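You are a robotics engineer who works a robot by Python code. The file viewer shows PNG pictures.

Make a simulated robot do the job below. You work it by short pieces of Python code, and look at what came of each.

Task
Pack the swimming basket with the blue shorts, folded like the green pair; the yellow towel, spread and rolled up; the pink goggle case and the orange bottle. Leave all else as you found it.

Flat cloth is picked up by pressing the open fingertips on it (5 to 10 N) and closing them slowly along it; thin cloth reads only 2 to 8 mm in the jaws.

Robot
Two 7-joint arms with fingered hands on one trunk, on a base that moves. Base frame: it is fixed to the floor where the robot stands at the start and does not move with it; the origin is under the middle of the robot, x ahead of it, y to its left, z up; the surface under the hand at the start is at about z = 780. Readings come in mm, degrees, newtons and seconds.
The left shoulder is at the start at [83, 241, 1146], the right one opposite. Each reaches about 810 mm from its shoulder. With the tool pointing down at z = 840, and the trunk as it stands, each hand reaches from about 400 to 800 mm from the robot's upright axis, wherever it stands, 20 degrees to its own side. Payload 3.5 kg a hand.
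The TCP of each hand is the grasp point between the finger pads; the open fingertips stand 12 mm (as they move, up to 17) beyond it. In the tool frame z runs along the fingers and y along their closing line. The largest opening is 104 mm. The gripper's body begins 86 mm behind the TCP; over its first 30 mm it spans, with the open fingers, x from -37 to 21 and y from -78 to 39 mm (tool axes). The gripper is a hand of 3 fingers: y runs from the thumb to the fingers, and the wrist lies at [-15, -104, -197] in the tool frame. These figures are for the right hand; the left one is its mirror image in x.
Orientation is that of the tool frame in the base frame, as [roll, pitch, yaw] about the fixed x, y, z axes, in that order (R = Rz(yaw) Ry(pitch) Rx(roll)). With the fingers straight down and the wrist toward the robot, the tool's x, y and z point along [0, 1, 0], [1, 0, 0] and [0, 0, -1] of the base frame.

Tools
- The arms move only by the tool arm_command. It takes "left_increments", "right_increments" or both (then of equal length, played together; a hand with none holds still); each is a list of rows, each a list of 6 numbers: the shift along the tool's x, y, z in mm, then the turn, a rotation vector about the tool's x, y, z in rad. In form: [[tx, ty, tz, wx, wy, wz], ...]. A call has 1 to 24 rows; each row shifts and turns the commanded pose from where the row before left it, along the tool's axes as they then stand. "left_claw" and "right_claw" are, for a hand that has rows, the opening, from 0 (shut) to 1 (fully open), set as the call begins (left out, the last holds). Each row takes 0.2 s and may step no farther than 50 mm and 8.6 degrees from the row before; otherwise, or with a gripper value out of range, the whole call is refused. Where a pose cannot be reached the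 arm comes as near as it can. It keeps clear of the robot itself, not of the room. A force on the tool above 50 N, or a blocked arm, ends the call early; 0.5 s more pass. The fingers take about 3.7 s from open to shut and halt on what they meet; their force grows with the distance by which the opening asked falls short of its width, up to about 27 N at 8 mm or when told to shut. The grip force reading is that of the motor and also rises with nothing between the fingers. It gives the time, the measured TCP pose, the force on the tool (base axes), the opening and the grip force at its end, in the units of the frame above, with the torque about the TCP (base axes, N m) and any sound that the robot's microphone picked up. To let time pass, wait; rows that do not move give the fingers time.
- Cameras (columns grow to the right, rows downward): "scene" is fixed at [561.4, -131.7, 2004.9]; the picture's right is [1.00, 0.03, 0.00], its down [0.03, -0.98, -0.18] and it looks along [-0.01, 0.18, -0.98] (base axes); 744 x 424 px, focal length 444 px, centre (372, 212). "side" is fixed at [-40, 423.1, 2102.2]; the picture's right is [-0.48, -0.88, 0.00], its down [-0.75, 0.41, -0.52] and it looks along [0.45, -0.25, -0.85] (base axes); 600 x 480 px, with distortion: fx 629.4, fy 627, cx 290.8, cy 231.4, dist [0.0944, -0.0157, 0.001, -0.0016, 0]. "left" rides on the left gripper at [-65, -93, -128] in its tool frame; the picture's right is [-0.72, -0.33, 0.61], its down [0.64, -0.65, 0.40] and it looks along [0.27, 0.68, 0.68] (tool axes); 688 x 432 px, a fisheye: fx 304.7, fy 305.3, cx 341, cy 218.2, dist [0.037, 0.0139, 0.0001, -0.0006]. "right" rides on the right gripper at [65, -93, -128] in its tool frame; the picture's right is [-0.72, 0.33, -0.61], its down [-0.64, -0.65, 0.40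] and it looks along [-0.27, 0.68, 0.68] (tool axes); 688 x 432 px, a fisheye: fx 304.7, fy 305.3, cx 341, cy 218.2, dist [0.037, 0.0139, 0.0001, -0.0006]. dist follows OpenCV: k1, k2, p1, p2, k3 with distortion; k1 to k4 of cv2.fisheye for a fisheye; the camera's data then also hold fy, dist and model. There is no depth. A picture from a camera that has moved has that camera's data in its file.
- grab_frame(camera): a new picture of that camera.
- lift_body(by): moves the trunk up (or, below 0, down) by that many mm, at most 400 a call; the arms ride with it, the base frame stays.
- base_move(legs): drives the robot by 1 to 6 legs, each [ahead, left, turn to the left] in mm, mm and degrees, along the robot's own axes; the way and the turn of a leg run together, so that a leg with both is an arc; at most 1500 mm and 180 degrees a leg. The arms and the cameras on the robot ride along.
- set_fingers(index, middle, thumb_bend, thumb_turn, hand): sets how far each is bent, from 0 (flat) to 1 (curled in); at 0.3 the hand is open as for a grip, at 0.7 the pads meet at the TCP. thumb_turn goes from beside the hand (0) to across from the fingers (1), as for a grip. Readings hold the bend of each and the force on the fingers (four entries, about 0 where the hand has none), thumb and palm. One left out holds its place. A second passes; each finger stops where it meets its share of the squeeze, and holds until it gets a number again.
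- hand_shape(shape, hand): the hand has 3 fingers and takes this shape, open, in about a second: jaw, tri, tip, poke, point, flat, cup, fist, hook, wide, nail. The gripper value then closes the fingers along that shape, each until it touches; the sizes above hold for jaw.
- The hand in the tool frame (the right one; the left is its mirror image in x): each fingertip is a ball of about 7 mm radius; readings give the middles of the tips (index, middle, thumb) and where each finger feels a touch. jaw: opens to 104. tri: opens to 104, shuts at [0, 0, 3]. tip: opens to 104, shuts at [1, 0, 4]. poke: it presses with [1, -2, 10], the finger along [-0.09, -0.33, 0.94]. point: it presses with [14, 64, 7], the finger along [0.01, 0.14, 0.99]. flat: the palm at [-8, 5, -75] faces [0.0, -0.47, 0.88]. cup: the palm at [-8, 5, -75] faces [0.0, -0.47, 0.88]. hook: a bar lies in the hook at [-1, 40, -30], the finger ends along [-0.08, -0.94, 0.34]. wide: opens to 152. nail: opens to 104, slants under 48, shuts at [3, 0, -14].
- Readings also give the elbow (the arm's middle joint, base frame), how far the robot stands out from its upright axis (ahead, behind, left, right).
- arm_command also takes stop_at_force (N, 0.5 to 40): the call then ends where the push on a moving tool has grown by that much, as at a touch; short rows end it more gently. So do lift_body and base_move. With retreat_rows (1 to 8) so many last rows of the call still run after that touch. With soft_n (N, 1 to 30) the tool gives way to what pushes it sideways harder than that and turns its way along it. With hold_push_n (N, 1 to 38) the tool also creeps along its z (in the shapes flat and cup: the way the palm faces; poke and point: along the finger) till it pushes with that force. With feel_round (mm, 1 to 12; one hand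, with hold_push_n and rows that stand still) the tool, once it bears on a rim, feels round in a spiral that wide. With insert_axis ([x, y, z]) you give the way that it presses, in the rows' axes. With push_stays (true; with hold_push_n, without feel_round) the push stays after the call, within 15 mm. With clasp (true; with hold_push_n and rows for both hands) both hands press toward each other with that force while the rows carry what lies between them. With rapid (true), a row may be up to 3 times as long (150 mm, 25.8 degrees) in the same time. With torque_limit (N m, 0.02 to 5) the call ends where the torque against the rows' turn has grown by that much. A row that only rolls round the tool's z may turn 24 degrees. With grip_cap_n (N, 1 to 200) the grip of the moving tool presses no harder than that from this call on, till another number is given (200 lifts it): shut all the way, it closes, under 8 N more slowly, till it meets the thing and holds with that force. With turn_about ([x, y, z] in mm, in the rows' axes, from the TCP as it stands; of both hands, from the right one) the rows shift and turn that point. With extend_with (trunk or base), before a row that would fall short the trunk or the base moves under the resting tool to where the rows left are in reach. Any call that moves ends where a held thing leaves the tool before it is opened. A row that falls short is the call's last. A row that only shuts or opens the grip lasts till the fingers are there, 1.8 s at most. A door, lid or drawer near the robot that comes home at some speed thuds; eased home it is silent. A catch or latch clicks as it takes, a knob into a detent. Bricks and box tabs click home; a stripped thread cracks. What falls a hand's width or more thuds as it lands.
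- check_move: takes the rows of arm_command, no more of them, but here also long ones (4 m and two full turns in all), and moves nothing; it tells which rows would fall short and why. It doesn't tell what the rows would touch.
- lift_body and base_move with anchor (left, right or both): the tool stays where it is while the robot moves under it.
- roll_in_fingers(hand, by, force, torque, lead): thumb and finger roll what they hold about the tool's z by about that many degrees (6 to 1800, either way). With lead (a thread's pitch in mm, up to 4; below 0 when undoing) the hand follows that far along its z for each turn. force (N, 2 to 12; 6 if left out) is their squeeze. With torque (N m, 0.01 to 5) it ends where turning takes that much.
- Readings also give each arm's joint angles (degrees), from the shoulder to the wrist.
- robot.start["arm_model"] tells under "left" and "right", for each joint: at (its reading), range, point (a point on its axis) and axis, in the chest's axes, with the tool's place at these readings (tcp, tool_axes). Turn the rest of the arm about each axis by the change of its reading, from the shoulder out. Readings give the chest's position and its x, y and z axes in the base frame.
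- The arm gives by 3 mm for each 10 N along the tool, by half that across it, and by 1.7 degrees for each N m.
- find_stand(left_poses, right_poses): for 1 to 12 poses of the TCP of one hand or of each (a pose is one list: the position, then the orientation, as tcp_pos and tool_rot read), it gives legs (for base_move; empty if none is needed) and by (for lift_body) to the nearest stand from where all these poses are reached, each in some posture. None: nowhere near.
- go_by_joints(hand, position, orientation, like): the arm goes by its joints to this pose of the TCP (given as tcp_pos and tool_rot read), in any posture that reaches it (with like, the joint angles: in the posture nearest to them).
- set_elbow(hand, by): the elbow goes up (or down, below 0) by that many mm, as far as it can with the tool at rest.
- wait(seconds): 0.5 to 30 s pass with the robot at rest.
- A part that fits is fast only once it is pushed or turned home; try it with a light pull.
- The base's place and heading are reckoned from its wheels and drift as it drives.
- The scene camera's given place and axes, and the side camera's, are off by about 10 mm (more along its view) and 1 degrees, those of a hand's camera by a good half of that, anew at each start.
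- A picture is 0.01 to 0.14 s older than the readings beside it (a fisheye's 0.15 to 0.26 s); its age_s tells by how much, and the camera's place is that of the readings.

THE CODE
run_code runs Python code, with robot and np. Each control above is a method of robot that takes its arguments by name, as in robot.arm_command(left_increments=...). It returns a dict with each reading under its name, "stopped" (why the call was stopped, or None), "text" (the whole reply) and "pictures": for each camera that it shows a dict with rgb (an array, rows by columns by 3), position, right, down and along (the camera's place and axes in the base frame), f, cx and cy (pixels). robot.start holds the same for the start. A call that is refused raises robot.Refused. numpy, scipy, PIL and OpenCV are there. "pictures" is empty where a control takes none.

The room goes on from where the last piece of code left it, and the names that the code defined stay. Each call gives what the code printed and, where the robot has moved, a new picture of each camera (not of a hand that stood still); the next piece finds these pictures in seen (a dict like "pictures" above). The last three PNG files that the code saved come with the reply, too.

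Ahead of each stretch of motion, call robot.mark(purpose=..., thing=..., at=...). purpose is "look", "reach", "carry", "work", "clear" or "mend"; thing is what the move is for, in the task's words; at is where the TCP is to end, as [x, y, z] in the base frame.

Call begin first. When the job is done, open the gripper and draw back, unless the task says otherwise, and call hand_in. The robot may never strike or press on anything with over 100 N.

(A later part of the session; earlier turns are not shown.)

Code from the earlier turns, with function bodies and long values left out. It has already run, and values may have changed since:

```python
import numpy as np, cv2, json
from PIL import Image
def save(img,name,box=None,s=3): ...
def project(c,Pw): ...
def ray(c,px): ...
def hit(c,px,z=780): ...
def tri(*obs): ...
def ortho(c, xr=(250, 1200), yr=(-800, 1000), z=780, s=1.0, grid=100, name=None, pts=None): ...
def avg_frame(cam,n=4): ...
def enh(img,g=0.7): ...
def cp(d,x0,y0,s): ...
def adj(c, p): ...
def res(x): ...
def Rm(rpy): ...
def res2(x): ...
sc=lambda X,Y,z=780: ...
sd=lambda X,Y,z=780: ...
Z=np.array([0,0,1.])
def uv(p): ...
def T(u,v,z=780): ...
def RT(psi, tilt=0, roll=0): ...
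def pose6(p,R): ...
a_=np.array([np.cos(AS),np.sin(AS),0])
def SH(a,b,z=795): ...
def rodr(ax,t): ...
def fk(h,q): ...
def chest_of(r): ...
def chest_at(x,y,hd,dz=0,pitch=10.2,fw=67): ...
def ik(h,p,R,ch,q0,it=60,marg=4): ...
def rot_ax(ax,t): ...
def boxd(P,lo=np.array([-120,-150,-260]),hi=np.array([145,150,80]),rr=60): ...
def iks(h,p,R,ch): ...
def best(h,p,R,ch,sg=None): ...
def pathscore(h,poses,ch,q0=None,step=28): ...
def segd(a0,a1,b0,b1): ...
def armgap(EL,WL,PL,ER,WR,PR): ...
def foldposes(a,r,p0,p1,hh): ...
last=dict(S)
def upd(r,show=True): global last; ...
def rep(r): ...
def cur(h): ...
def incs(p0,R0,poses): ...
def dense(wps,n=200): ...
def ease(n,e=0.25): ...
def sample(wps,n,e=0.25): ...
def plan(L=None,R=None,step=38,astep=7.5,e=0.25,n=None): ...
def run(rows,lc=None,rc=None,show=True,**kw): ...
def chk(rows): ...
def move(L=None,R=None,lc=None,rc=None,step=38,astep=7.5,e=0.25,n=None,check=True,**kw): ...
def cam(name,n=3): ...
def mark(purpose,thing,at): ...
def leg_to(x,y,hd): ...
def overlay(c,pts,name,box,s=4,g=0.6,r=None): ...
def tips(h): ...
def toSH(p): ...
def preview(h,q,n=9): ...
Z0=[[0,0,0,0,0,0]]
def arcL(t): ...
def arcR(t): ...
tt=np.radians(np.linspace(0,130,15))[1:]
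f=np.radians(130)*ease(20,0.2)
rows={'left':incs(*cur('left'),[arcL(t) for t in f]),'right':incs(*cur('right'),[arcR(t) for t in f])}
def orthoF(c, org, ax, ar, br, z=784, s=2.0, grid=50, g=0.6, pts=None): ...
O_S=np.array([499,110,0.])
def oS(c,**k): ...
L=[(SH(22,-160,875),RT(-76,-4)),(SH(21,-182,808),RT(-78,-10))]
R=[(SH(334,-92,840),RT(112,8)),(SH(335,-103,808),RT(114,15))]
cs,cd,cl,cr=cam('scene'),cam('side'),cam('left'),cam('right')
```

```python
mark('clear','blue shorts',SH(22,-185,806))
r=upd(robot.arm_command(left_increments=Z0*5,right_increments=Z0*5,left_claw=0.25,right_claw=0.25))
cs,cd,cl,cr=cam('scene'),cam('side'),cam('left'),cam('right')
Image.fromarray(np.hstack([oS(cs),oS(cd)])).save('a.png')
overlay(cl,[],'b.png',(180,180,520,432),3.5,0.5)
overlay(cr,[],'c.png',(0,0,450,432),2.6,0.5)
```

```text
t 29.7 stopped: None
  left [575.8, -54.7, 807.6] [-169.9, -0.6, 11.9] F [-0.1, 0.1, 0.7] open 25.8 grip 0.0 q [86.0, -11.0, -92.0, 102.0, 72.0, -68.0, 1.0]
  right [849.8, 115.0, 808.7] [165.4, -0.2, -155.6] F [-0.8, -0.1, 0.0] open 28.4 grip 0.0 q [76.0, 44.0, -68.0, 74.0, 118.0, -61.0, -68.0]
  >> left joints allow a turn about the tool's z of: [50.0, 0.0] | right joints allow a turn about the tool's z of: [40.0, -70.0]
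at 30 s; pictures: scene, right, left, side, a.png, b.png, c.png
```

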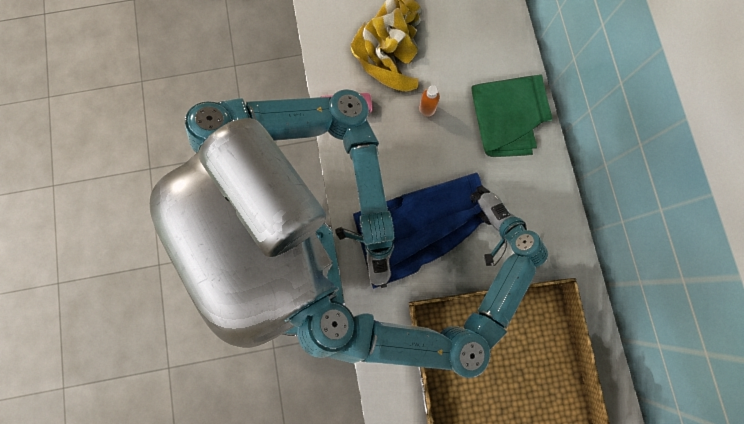

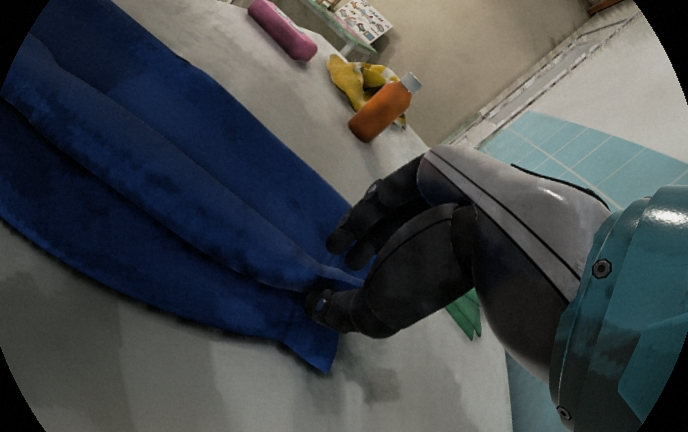

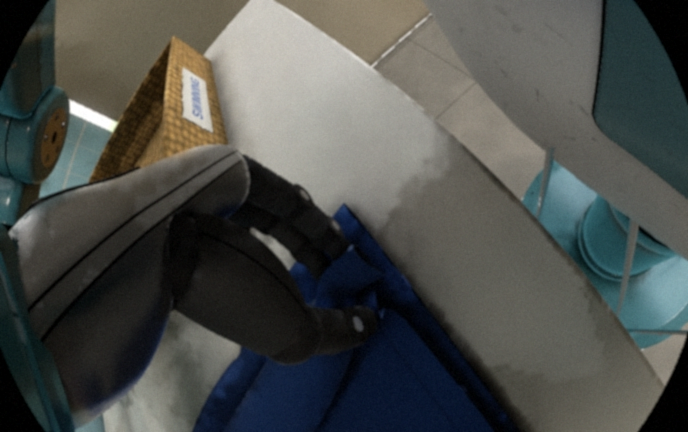

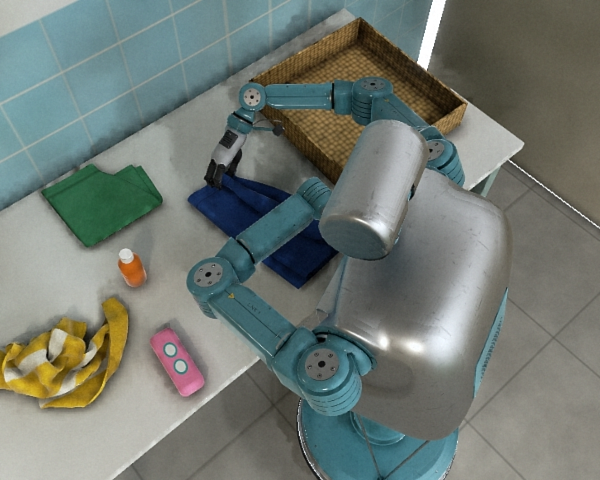

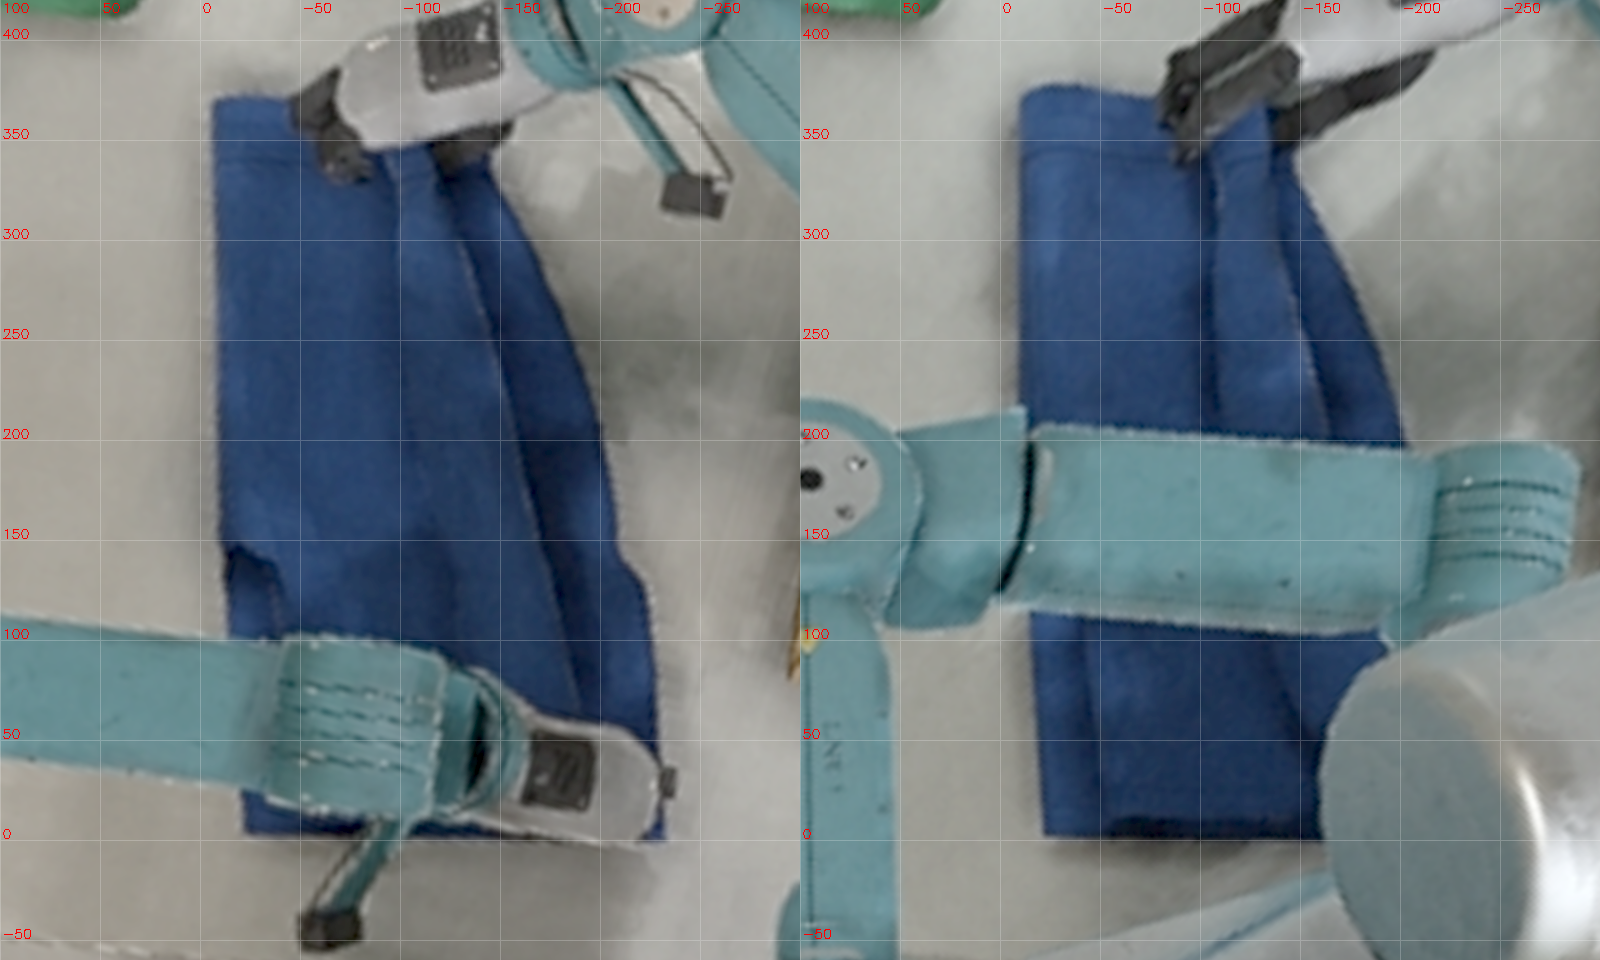

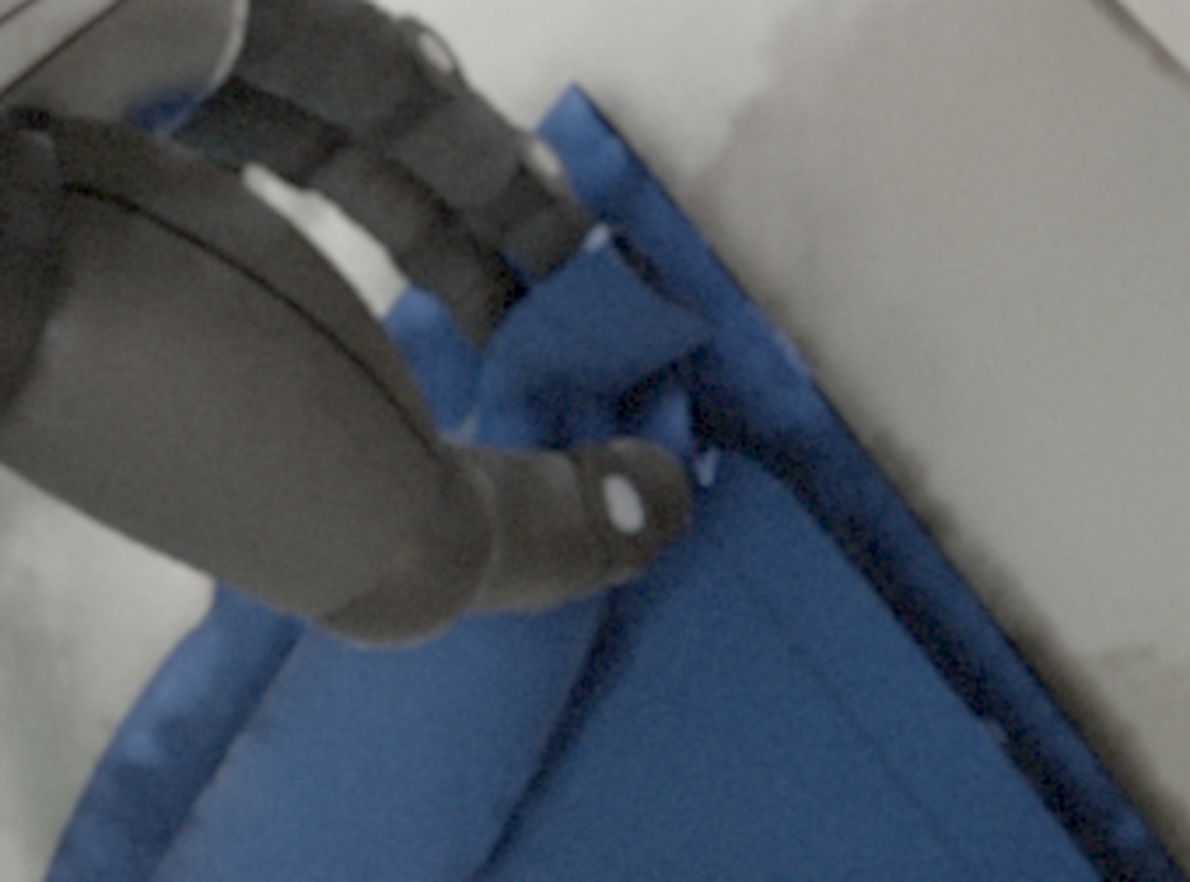

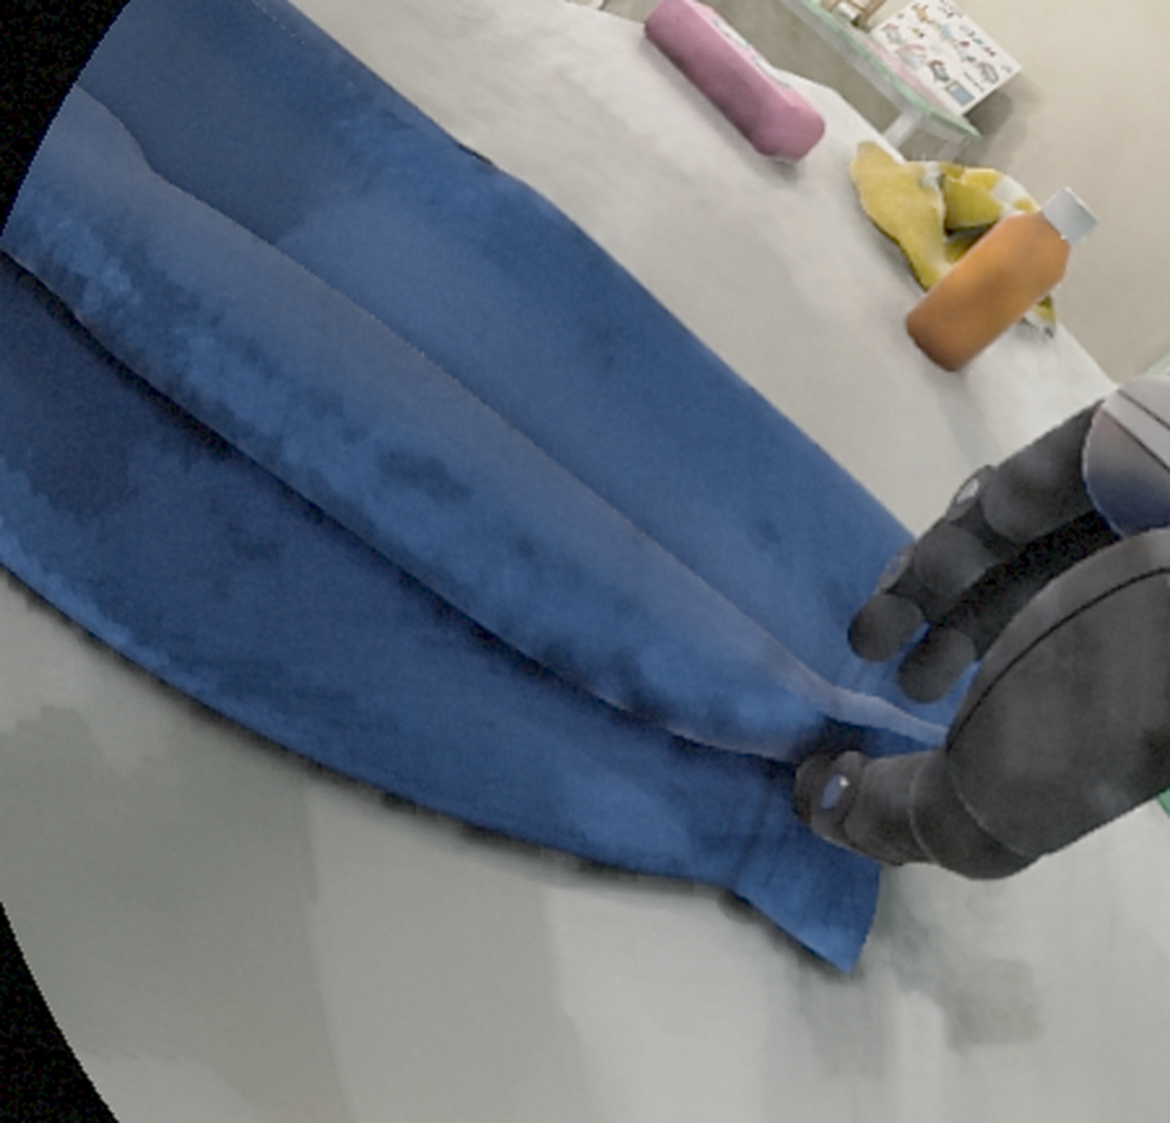

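```python
mark('work','blue shorts',SH(28,-255,806))
L=[(SH(24,-215,805),RT(-78,-8)),(SH(28,-255,805),RT(-78,-6))]
R=[(SH(331,-140,805),RT(112,6)),(SH(322,-190,805),RT(110,0))]
r=move(L=L,R=R,step=12)
cs,cd,cl,cr=cam('scene'),cam('side'),cam('left'),cam('right')
Image.fromarray(np.hstack([oS(cs),oS(cd)])).save('a.png')
overlay(cl,[],'b.png',(180,180,520,432),3.5,0.5)
overlay(cr,[],'c.png',(0,0,450,432),2.6,0.5)
```

```text
every row is in reach
t 32.2 stopped: None
  left [604.2, -124.5, 804.5] [-173.5, 0.3, 11.8] F [0.1, 0.1, -0.3] open 25.8 grip 0.0 q [82.0, -23.0, -92.0, 86.0, 73.0, -64.0, -4.0]
  right [863.8, 29.3, 804.2] [179.5, 0.0, -160.1] F [0.0, -0.2, -0.3] open 26.5 grip 0.2 q [80.0, 56.0, -73.0, 86.0, 108.0, -62.0, -57.0]
  >> left joints allow a turn about the tool's z of: [0.0, -30.0] | right joints allow a turn about the tool's z of: [200.0, -130.0]
at 32 s; pictures: scene, right, left, side, a.png, b.png, c.png
```

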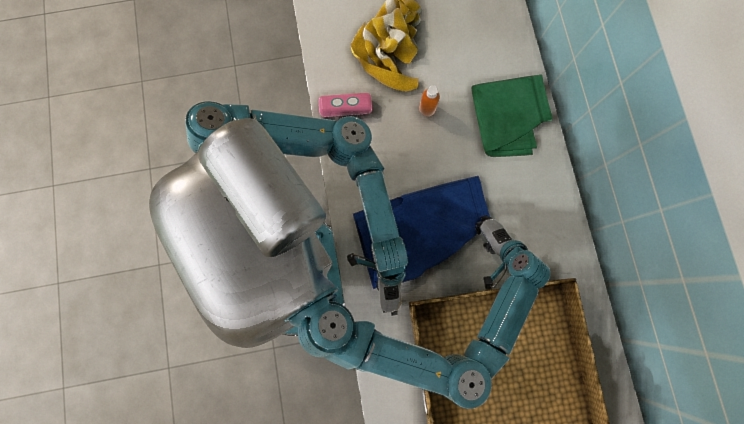

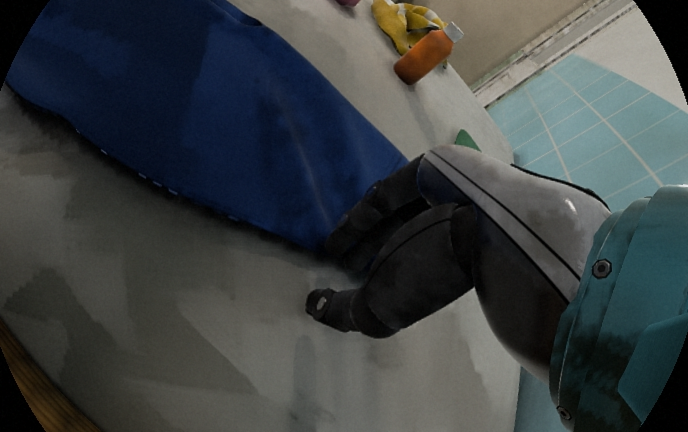

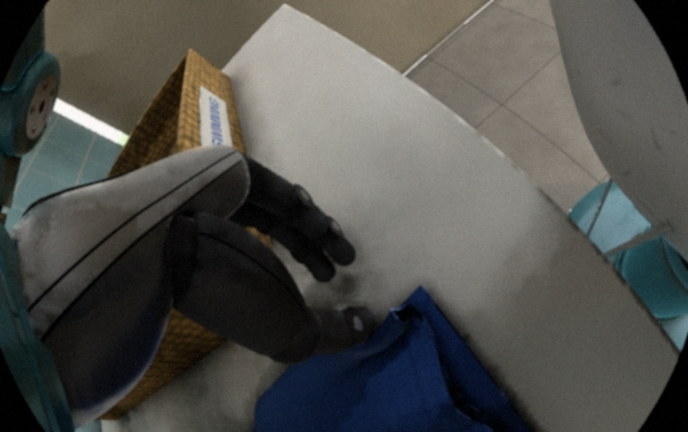

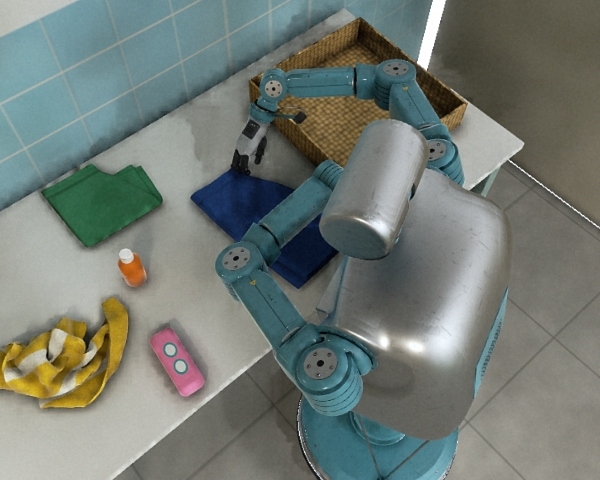

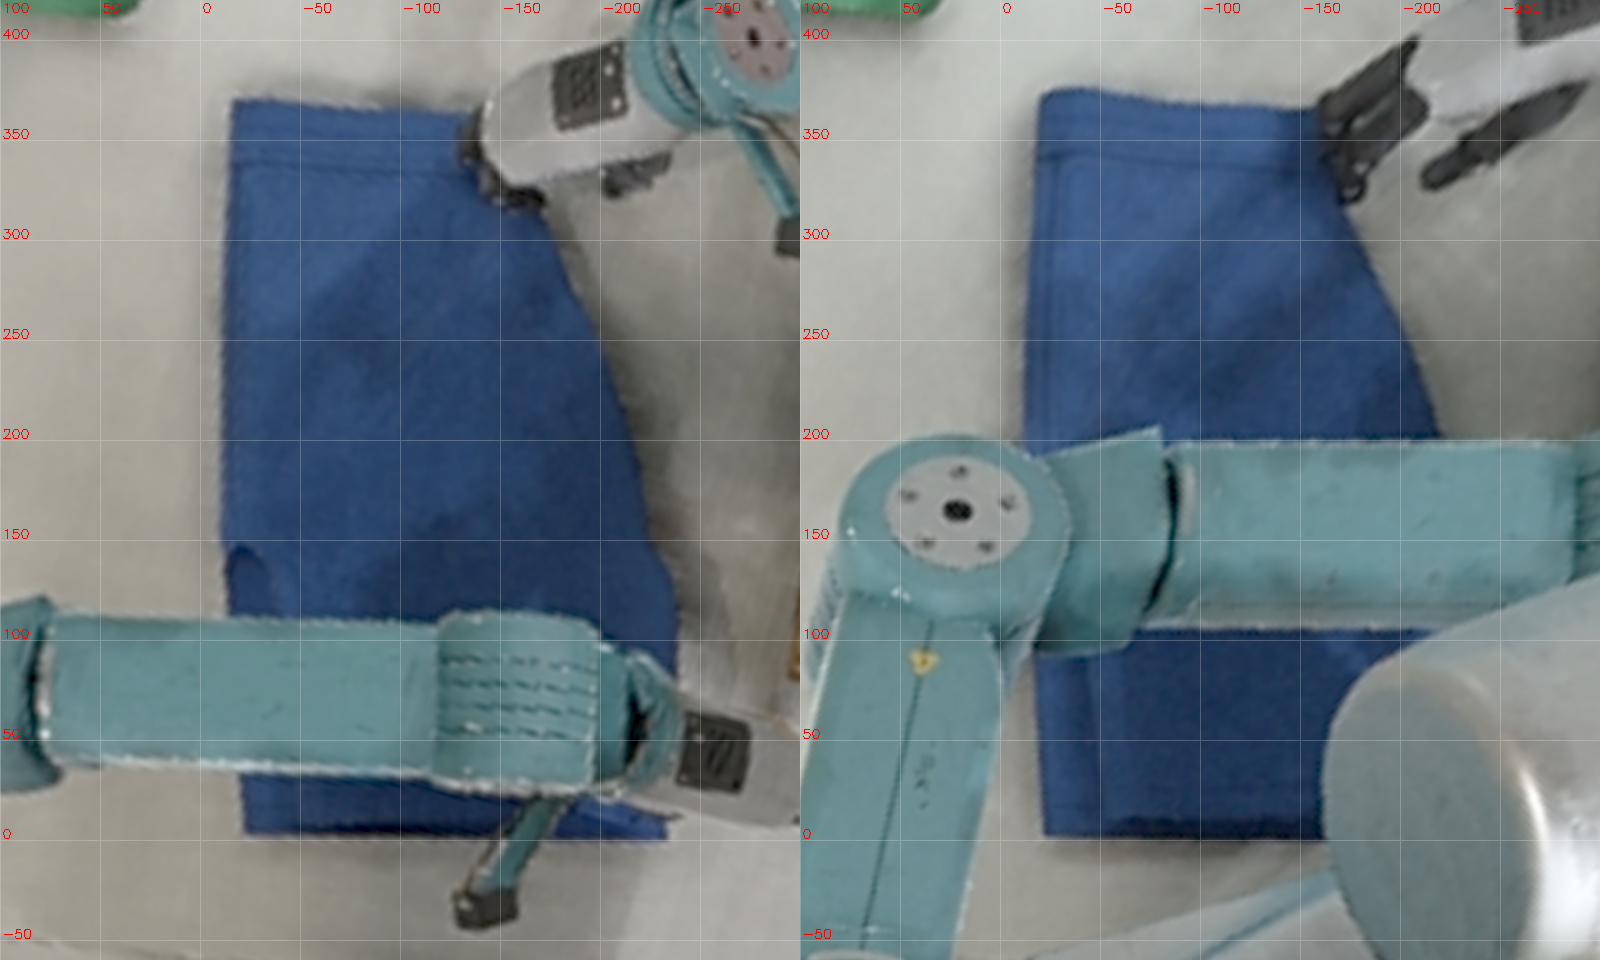

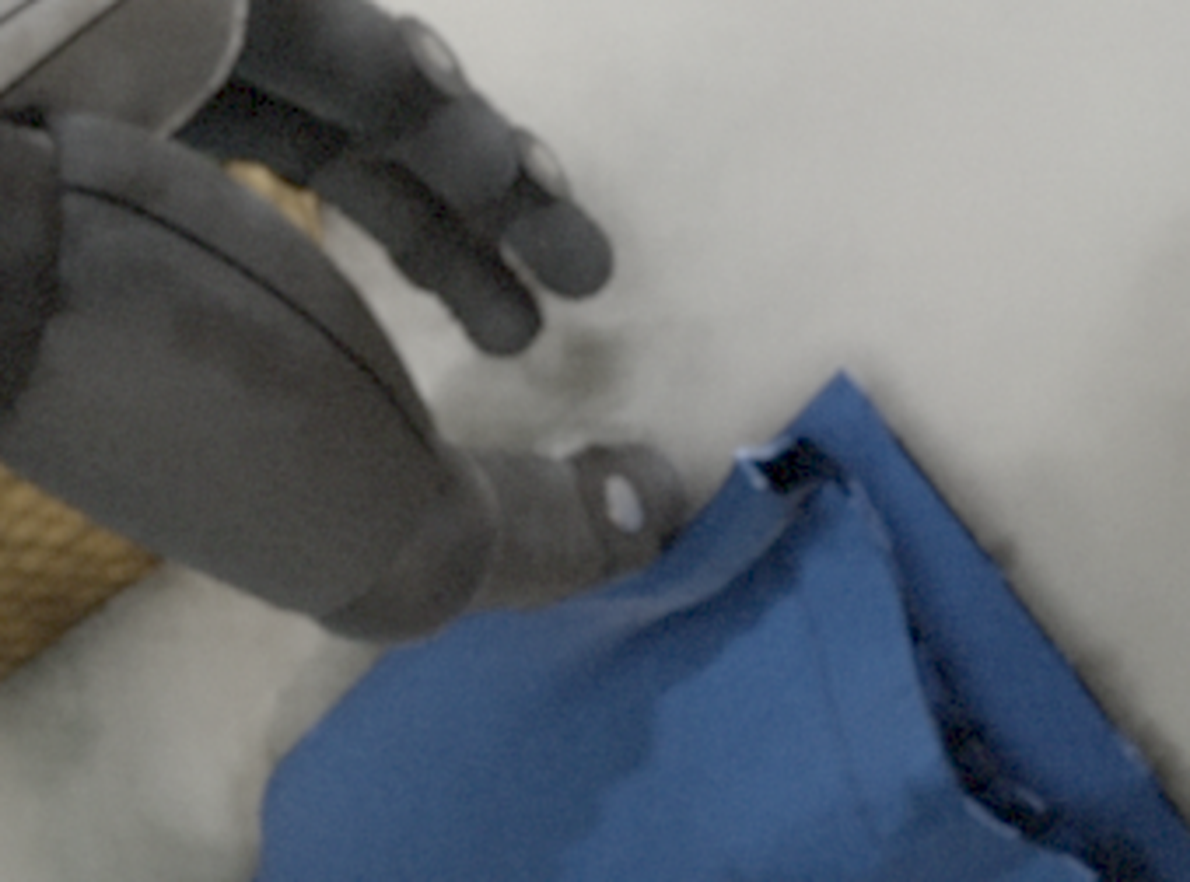

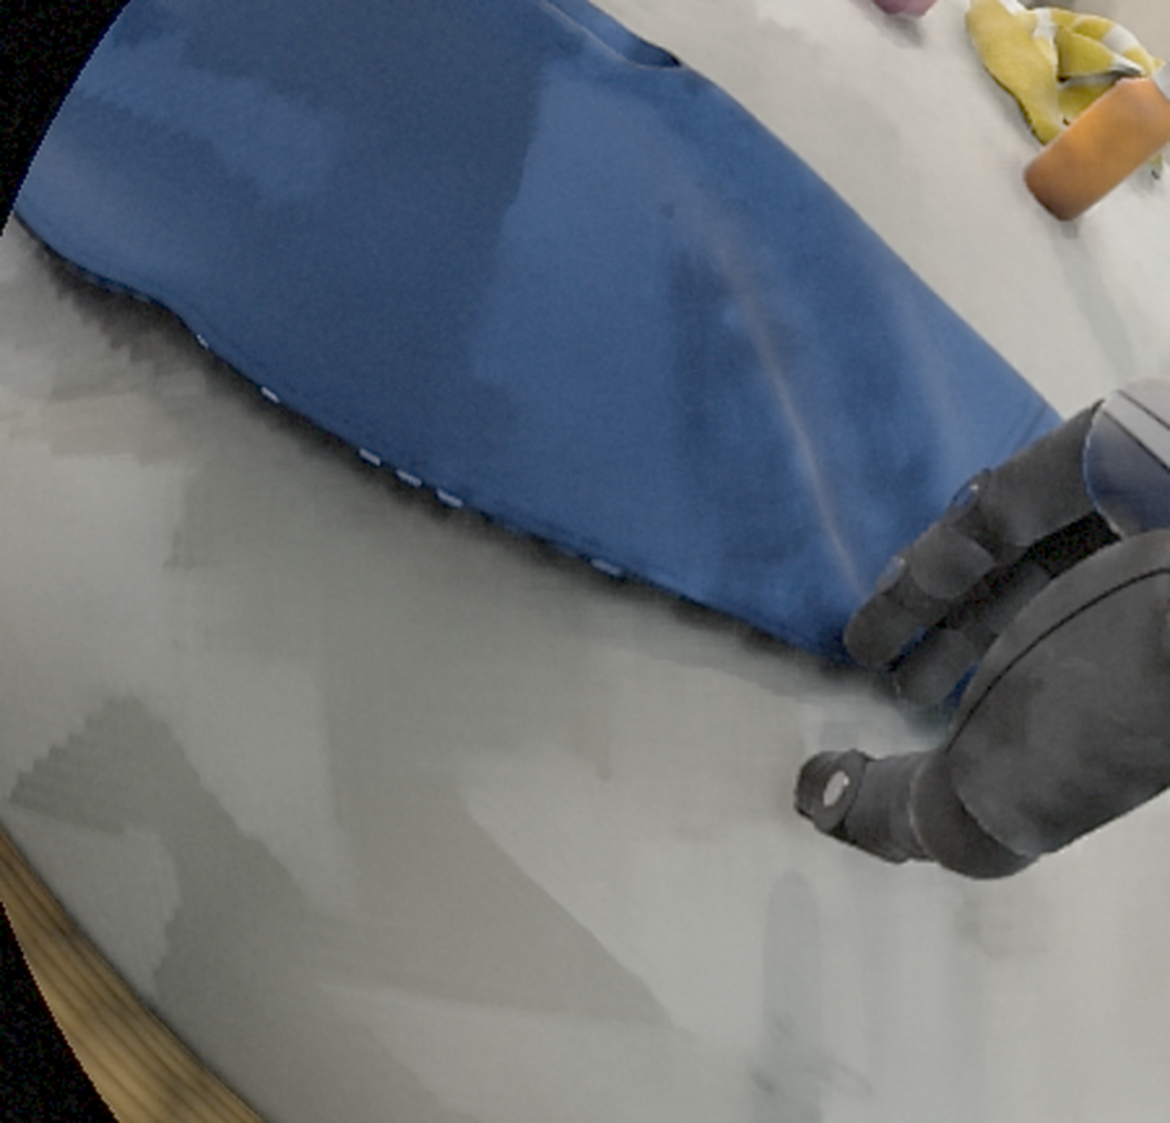

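```python
def RB(x,y,z):
    bx,by,hd=last['robot x, y, heading']; return np.array([bx,by,0])+Rm([0,0,hd])@np.array([x,y,z],float)
def HD(): return last['robot x, y, heading'][2]
mark('reach','blue shorts',SH(335,-105,795))
L=[(SH(28,-245,870),RT(-76,-4)),(SH(40,-60,950),RT(-55)),(RB(430,240,990),RT(HD()-45))]
R=[(SH(325,-185,845),RT(100)),(SH(335,-130,865),RT(55)),(SH(335,-106,835),RT(18))]
r=move(L=L,R=R,rc=0.56)
cs,cd,cl,cr=cam('scene'),cam('side'),cam('left'),cam('right')
Image.fromarray(np.hstack([oS(cs),oS(cd)])).save('a.png')
overlay(cr,[np.r_[t[:2],788] for t in tips('right')],'c.png',(0,0,500,432),2.6,0.5)
print([toSH(t) for t in tips('right')])
```

```text
every row is in reach
t 37.3 stopped: None
  left [488.9, 378.0, 987.4] [179.8, 0.5, 78.7] F [-0.5, -0.2, 0.0] open 25.8 grip 0.0 q [98.0, 77.0, -64.0, 132.0, 96.0, -70.0, 12.0]
  right [849.8, 112.6, 834.5] [-179.9, 0.0, 108.2] F [-0.1, -0.2, 0.7] open 57.1 grip 0.0 q [87.0, 40.0, -82.0, 108.0, 41.0, -86.0, 82.0]
  >> left joints allow a turn about the tool's z of: [190.0, -170.0] | right joints allow a turn about the tool's z of: [130.0, -160.0]
[array([ 370.3, -100.4,  830.4]), array([ 371.4, -116.5,  830.2]), array([ 297.4, -105.9,  831. ])]
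at 37 s; pictures: scene, right, left, side, a.png, c.png
```

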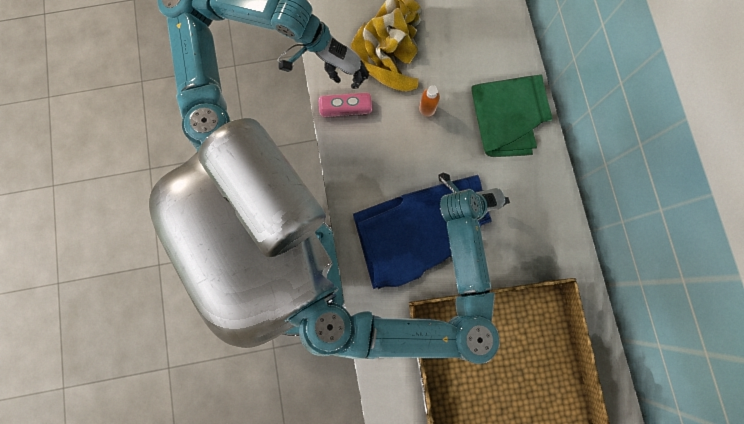

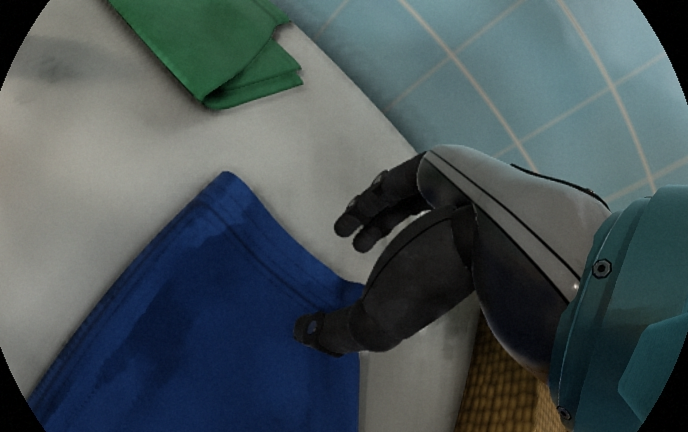

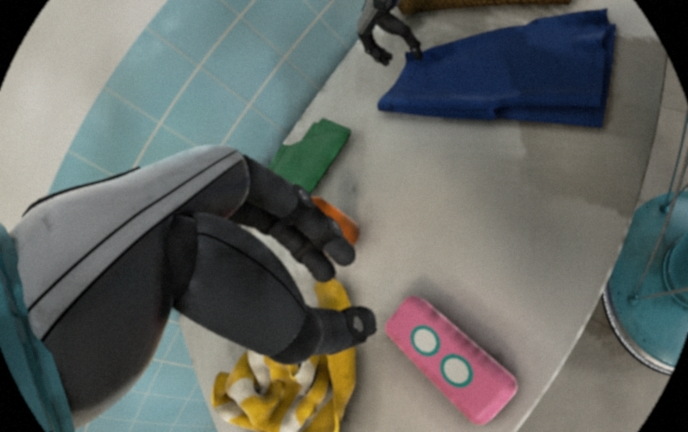

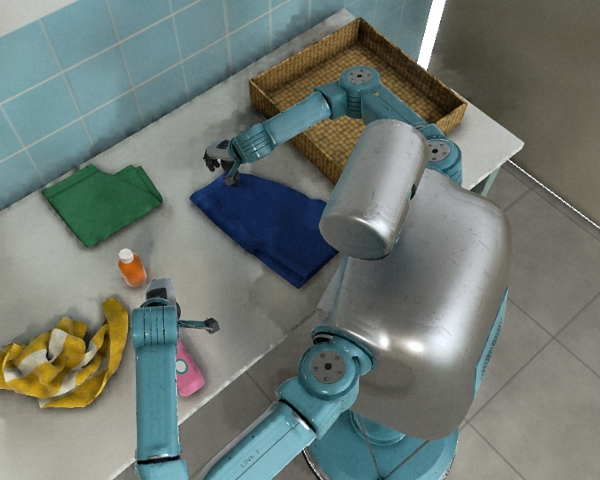

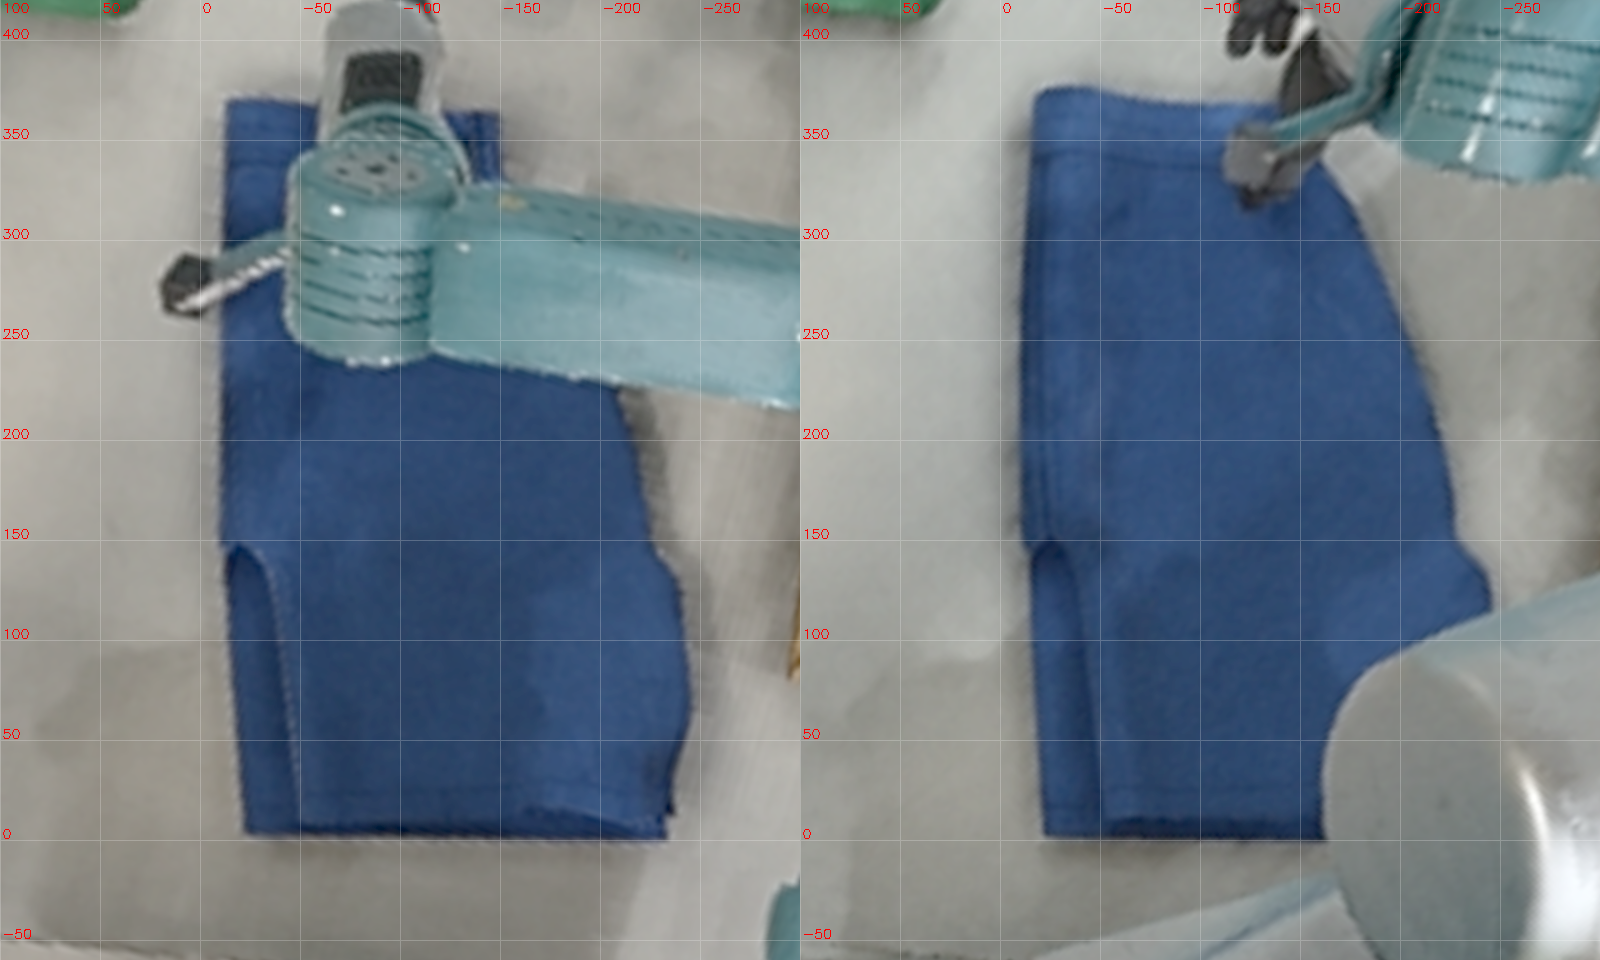

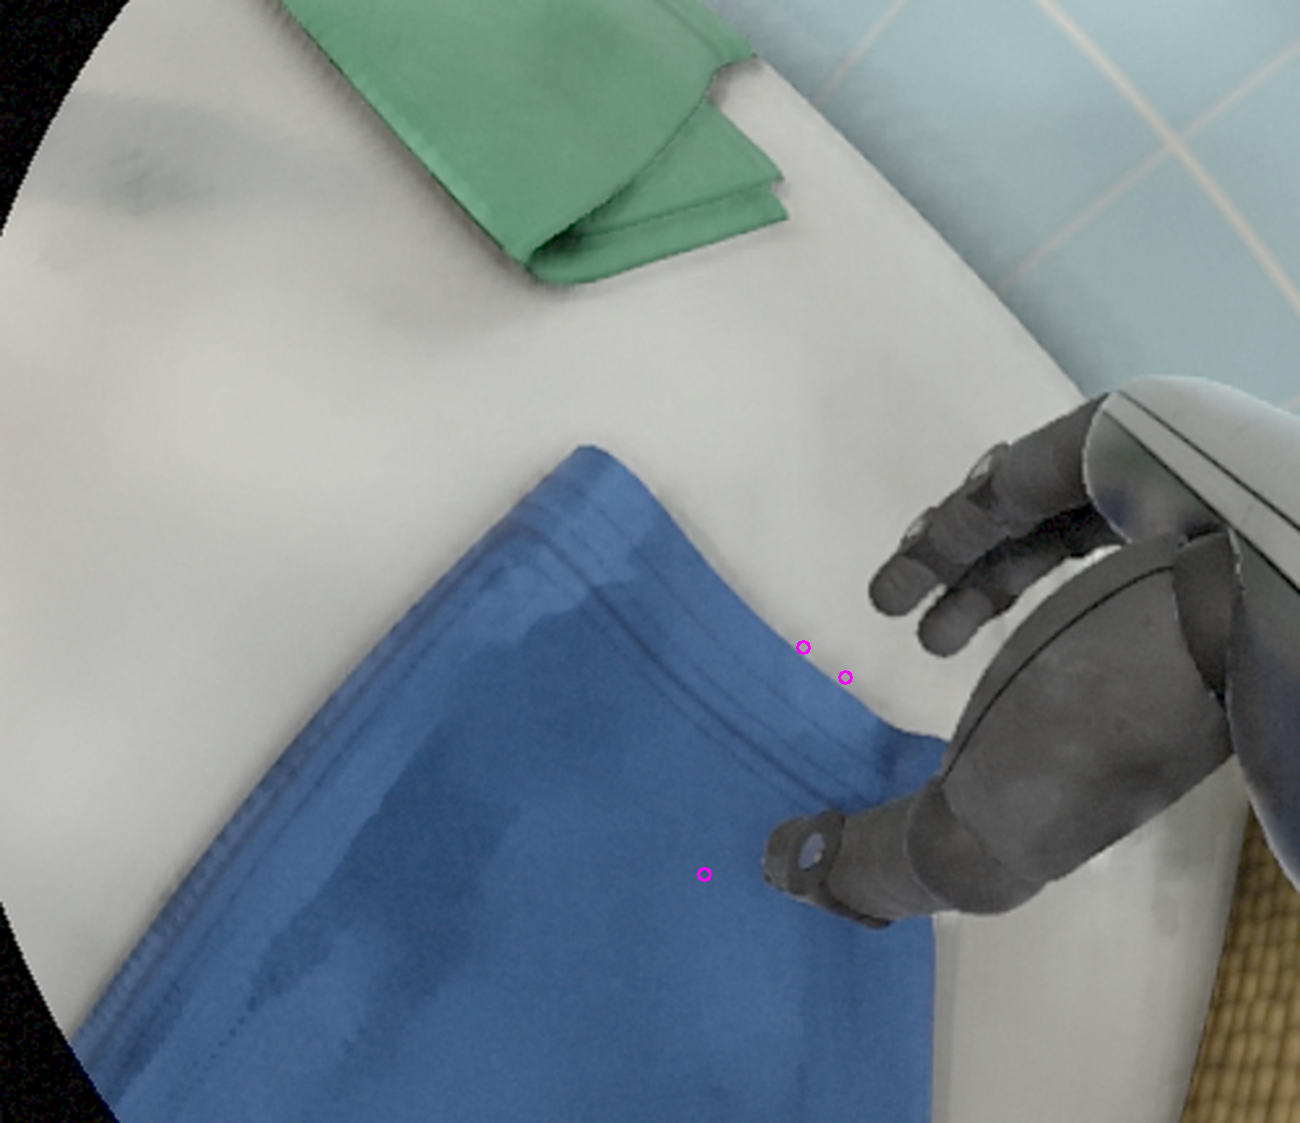

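```python
overlay(cl,[],'a.png',(520,0,660,140),8,0.5)
overlay(cs,[],'b.png',(345,235,425,300),14,0.5)
overlay(cr,[],'c.png',(170,0,320,125),8,0.6)
# stands for the drape into the basket
BK=np.radians(10.5); bu=np.array([np.cos(BK),np.sin(BK),0]); bv=np.array([-np.sin(BK),np.cos(BK),0])
for (u,v,hd) in [(250,-250,12),(250,-320,12),(250,-400,12),(250,-250,0),(250,-200,0),(250,-300,25),(265,-300,12)]:
  for dz in (-50,30):
    p=T(u,v); ch=chest_at(p[0],p[1],hd,dz,pitch=10.2-dz*0.06,fw=67-dz*0.34)
    o=[]
    for tilt in (0,25):
        P=[(T(800,-510,1230),RT(10.5,tilt)),(T(860,-510,1170),RT(10.5,tilt)),(T(860,-510,1120),RT(10.5,tilt)),(T(790,-510,1050),RT(10.5,tilt)),(T(745,-510,990),RT(10.5,tilt*.7)),(T(830,-510,950),RT(10.5,tilt*.3)),(T(900,-510,890),RT(10.5)),(T(945,-510,820),RT(10.5))]
        o.append([round(best('right',p_,R_,ch,-1)[0]) for p_,R_ in P])
    print(u,v,hd,dz,o)
```

```text
250 -250 12 -50 [[19, 29, 33, 31, 15, 33, 52, 44], [29, 37, 31, 9, 1, 27, 52, 44]]
250 -250 12 30 [[29, 40, 44, 31, 18, 40, 52, 22], [27, 34, 30, 12, 6, 34, 52, 22]]
250 -320 12 -50 [[20, 29, 33, 31, 16, 34, 48, 44], [25, 35, 31, 9, 2, 27, 48, 44]]
250 -320 12 30 [[30, 39, 43, 31, 18, 40, 52, 21], [27, 34, 31, 12, 7, 34, 52, 21]]
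250 -400 12 -50 [[20, 28, 32, 32, 20, 38, 45, 38], [24, 32, 35, 14, 7, 31, 45, 38]]
250 -400 12 30 [[30, 39, 43, 35, 23, 43, 45, 16], [32, 38, 35, 17, 12, 38, 45, 16]]
250 -250 0 -50 [[26, 26, 38, 39, 27, 47, 44, 19], [34, 43, 43, 20, 12, 40, 44, 19]]
250 -250 0 30 [[36, 33, 41, 44, 31, 52, 27, -99], [38, 47, 44, 24, 18, 47, 27, -99]]
250 -200 0 -50 [[26, 24, 36, 41, 28, 49, 42, 17], [37, 45, 44, 22, 14, 41, 42, 17]]
250 -200 0 30 [[36, 30, 38, 46, 32, 54, 25, -99], [40, 48, 45, 25, 19, 49, 25, -99]]
250 -300 25 -50 [[19, 22, 26, 19, 4, 20, 37, 52], [25, 26, 19, -99, -99, 14, 37, 52]]
250 -300 25 30 [[25, 31, 37, 18, 6, 26, 47, 47], [16, 21, 18, -99, -99, 20, 47, 47]]
265 -300 12 -50 [[20, 27, 31, 27, 12, 29, 47, 52], [25, 33, 27, 6, -99, 23, 47, 52]]
265 -300 12 30 [[29, 38, 41, 27, 15, 36, 54, 29], [24, 30, 26, 8, 3, 30, 54, 29]]
at 37 s; pictures: a.png, b.png, c.png
```

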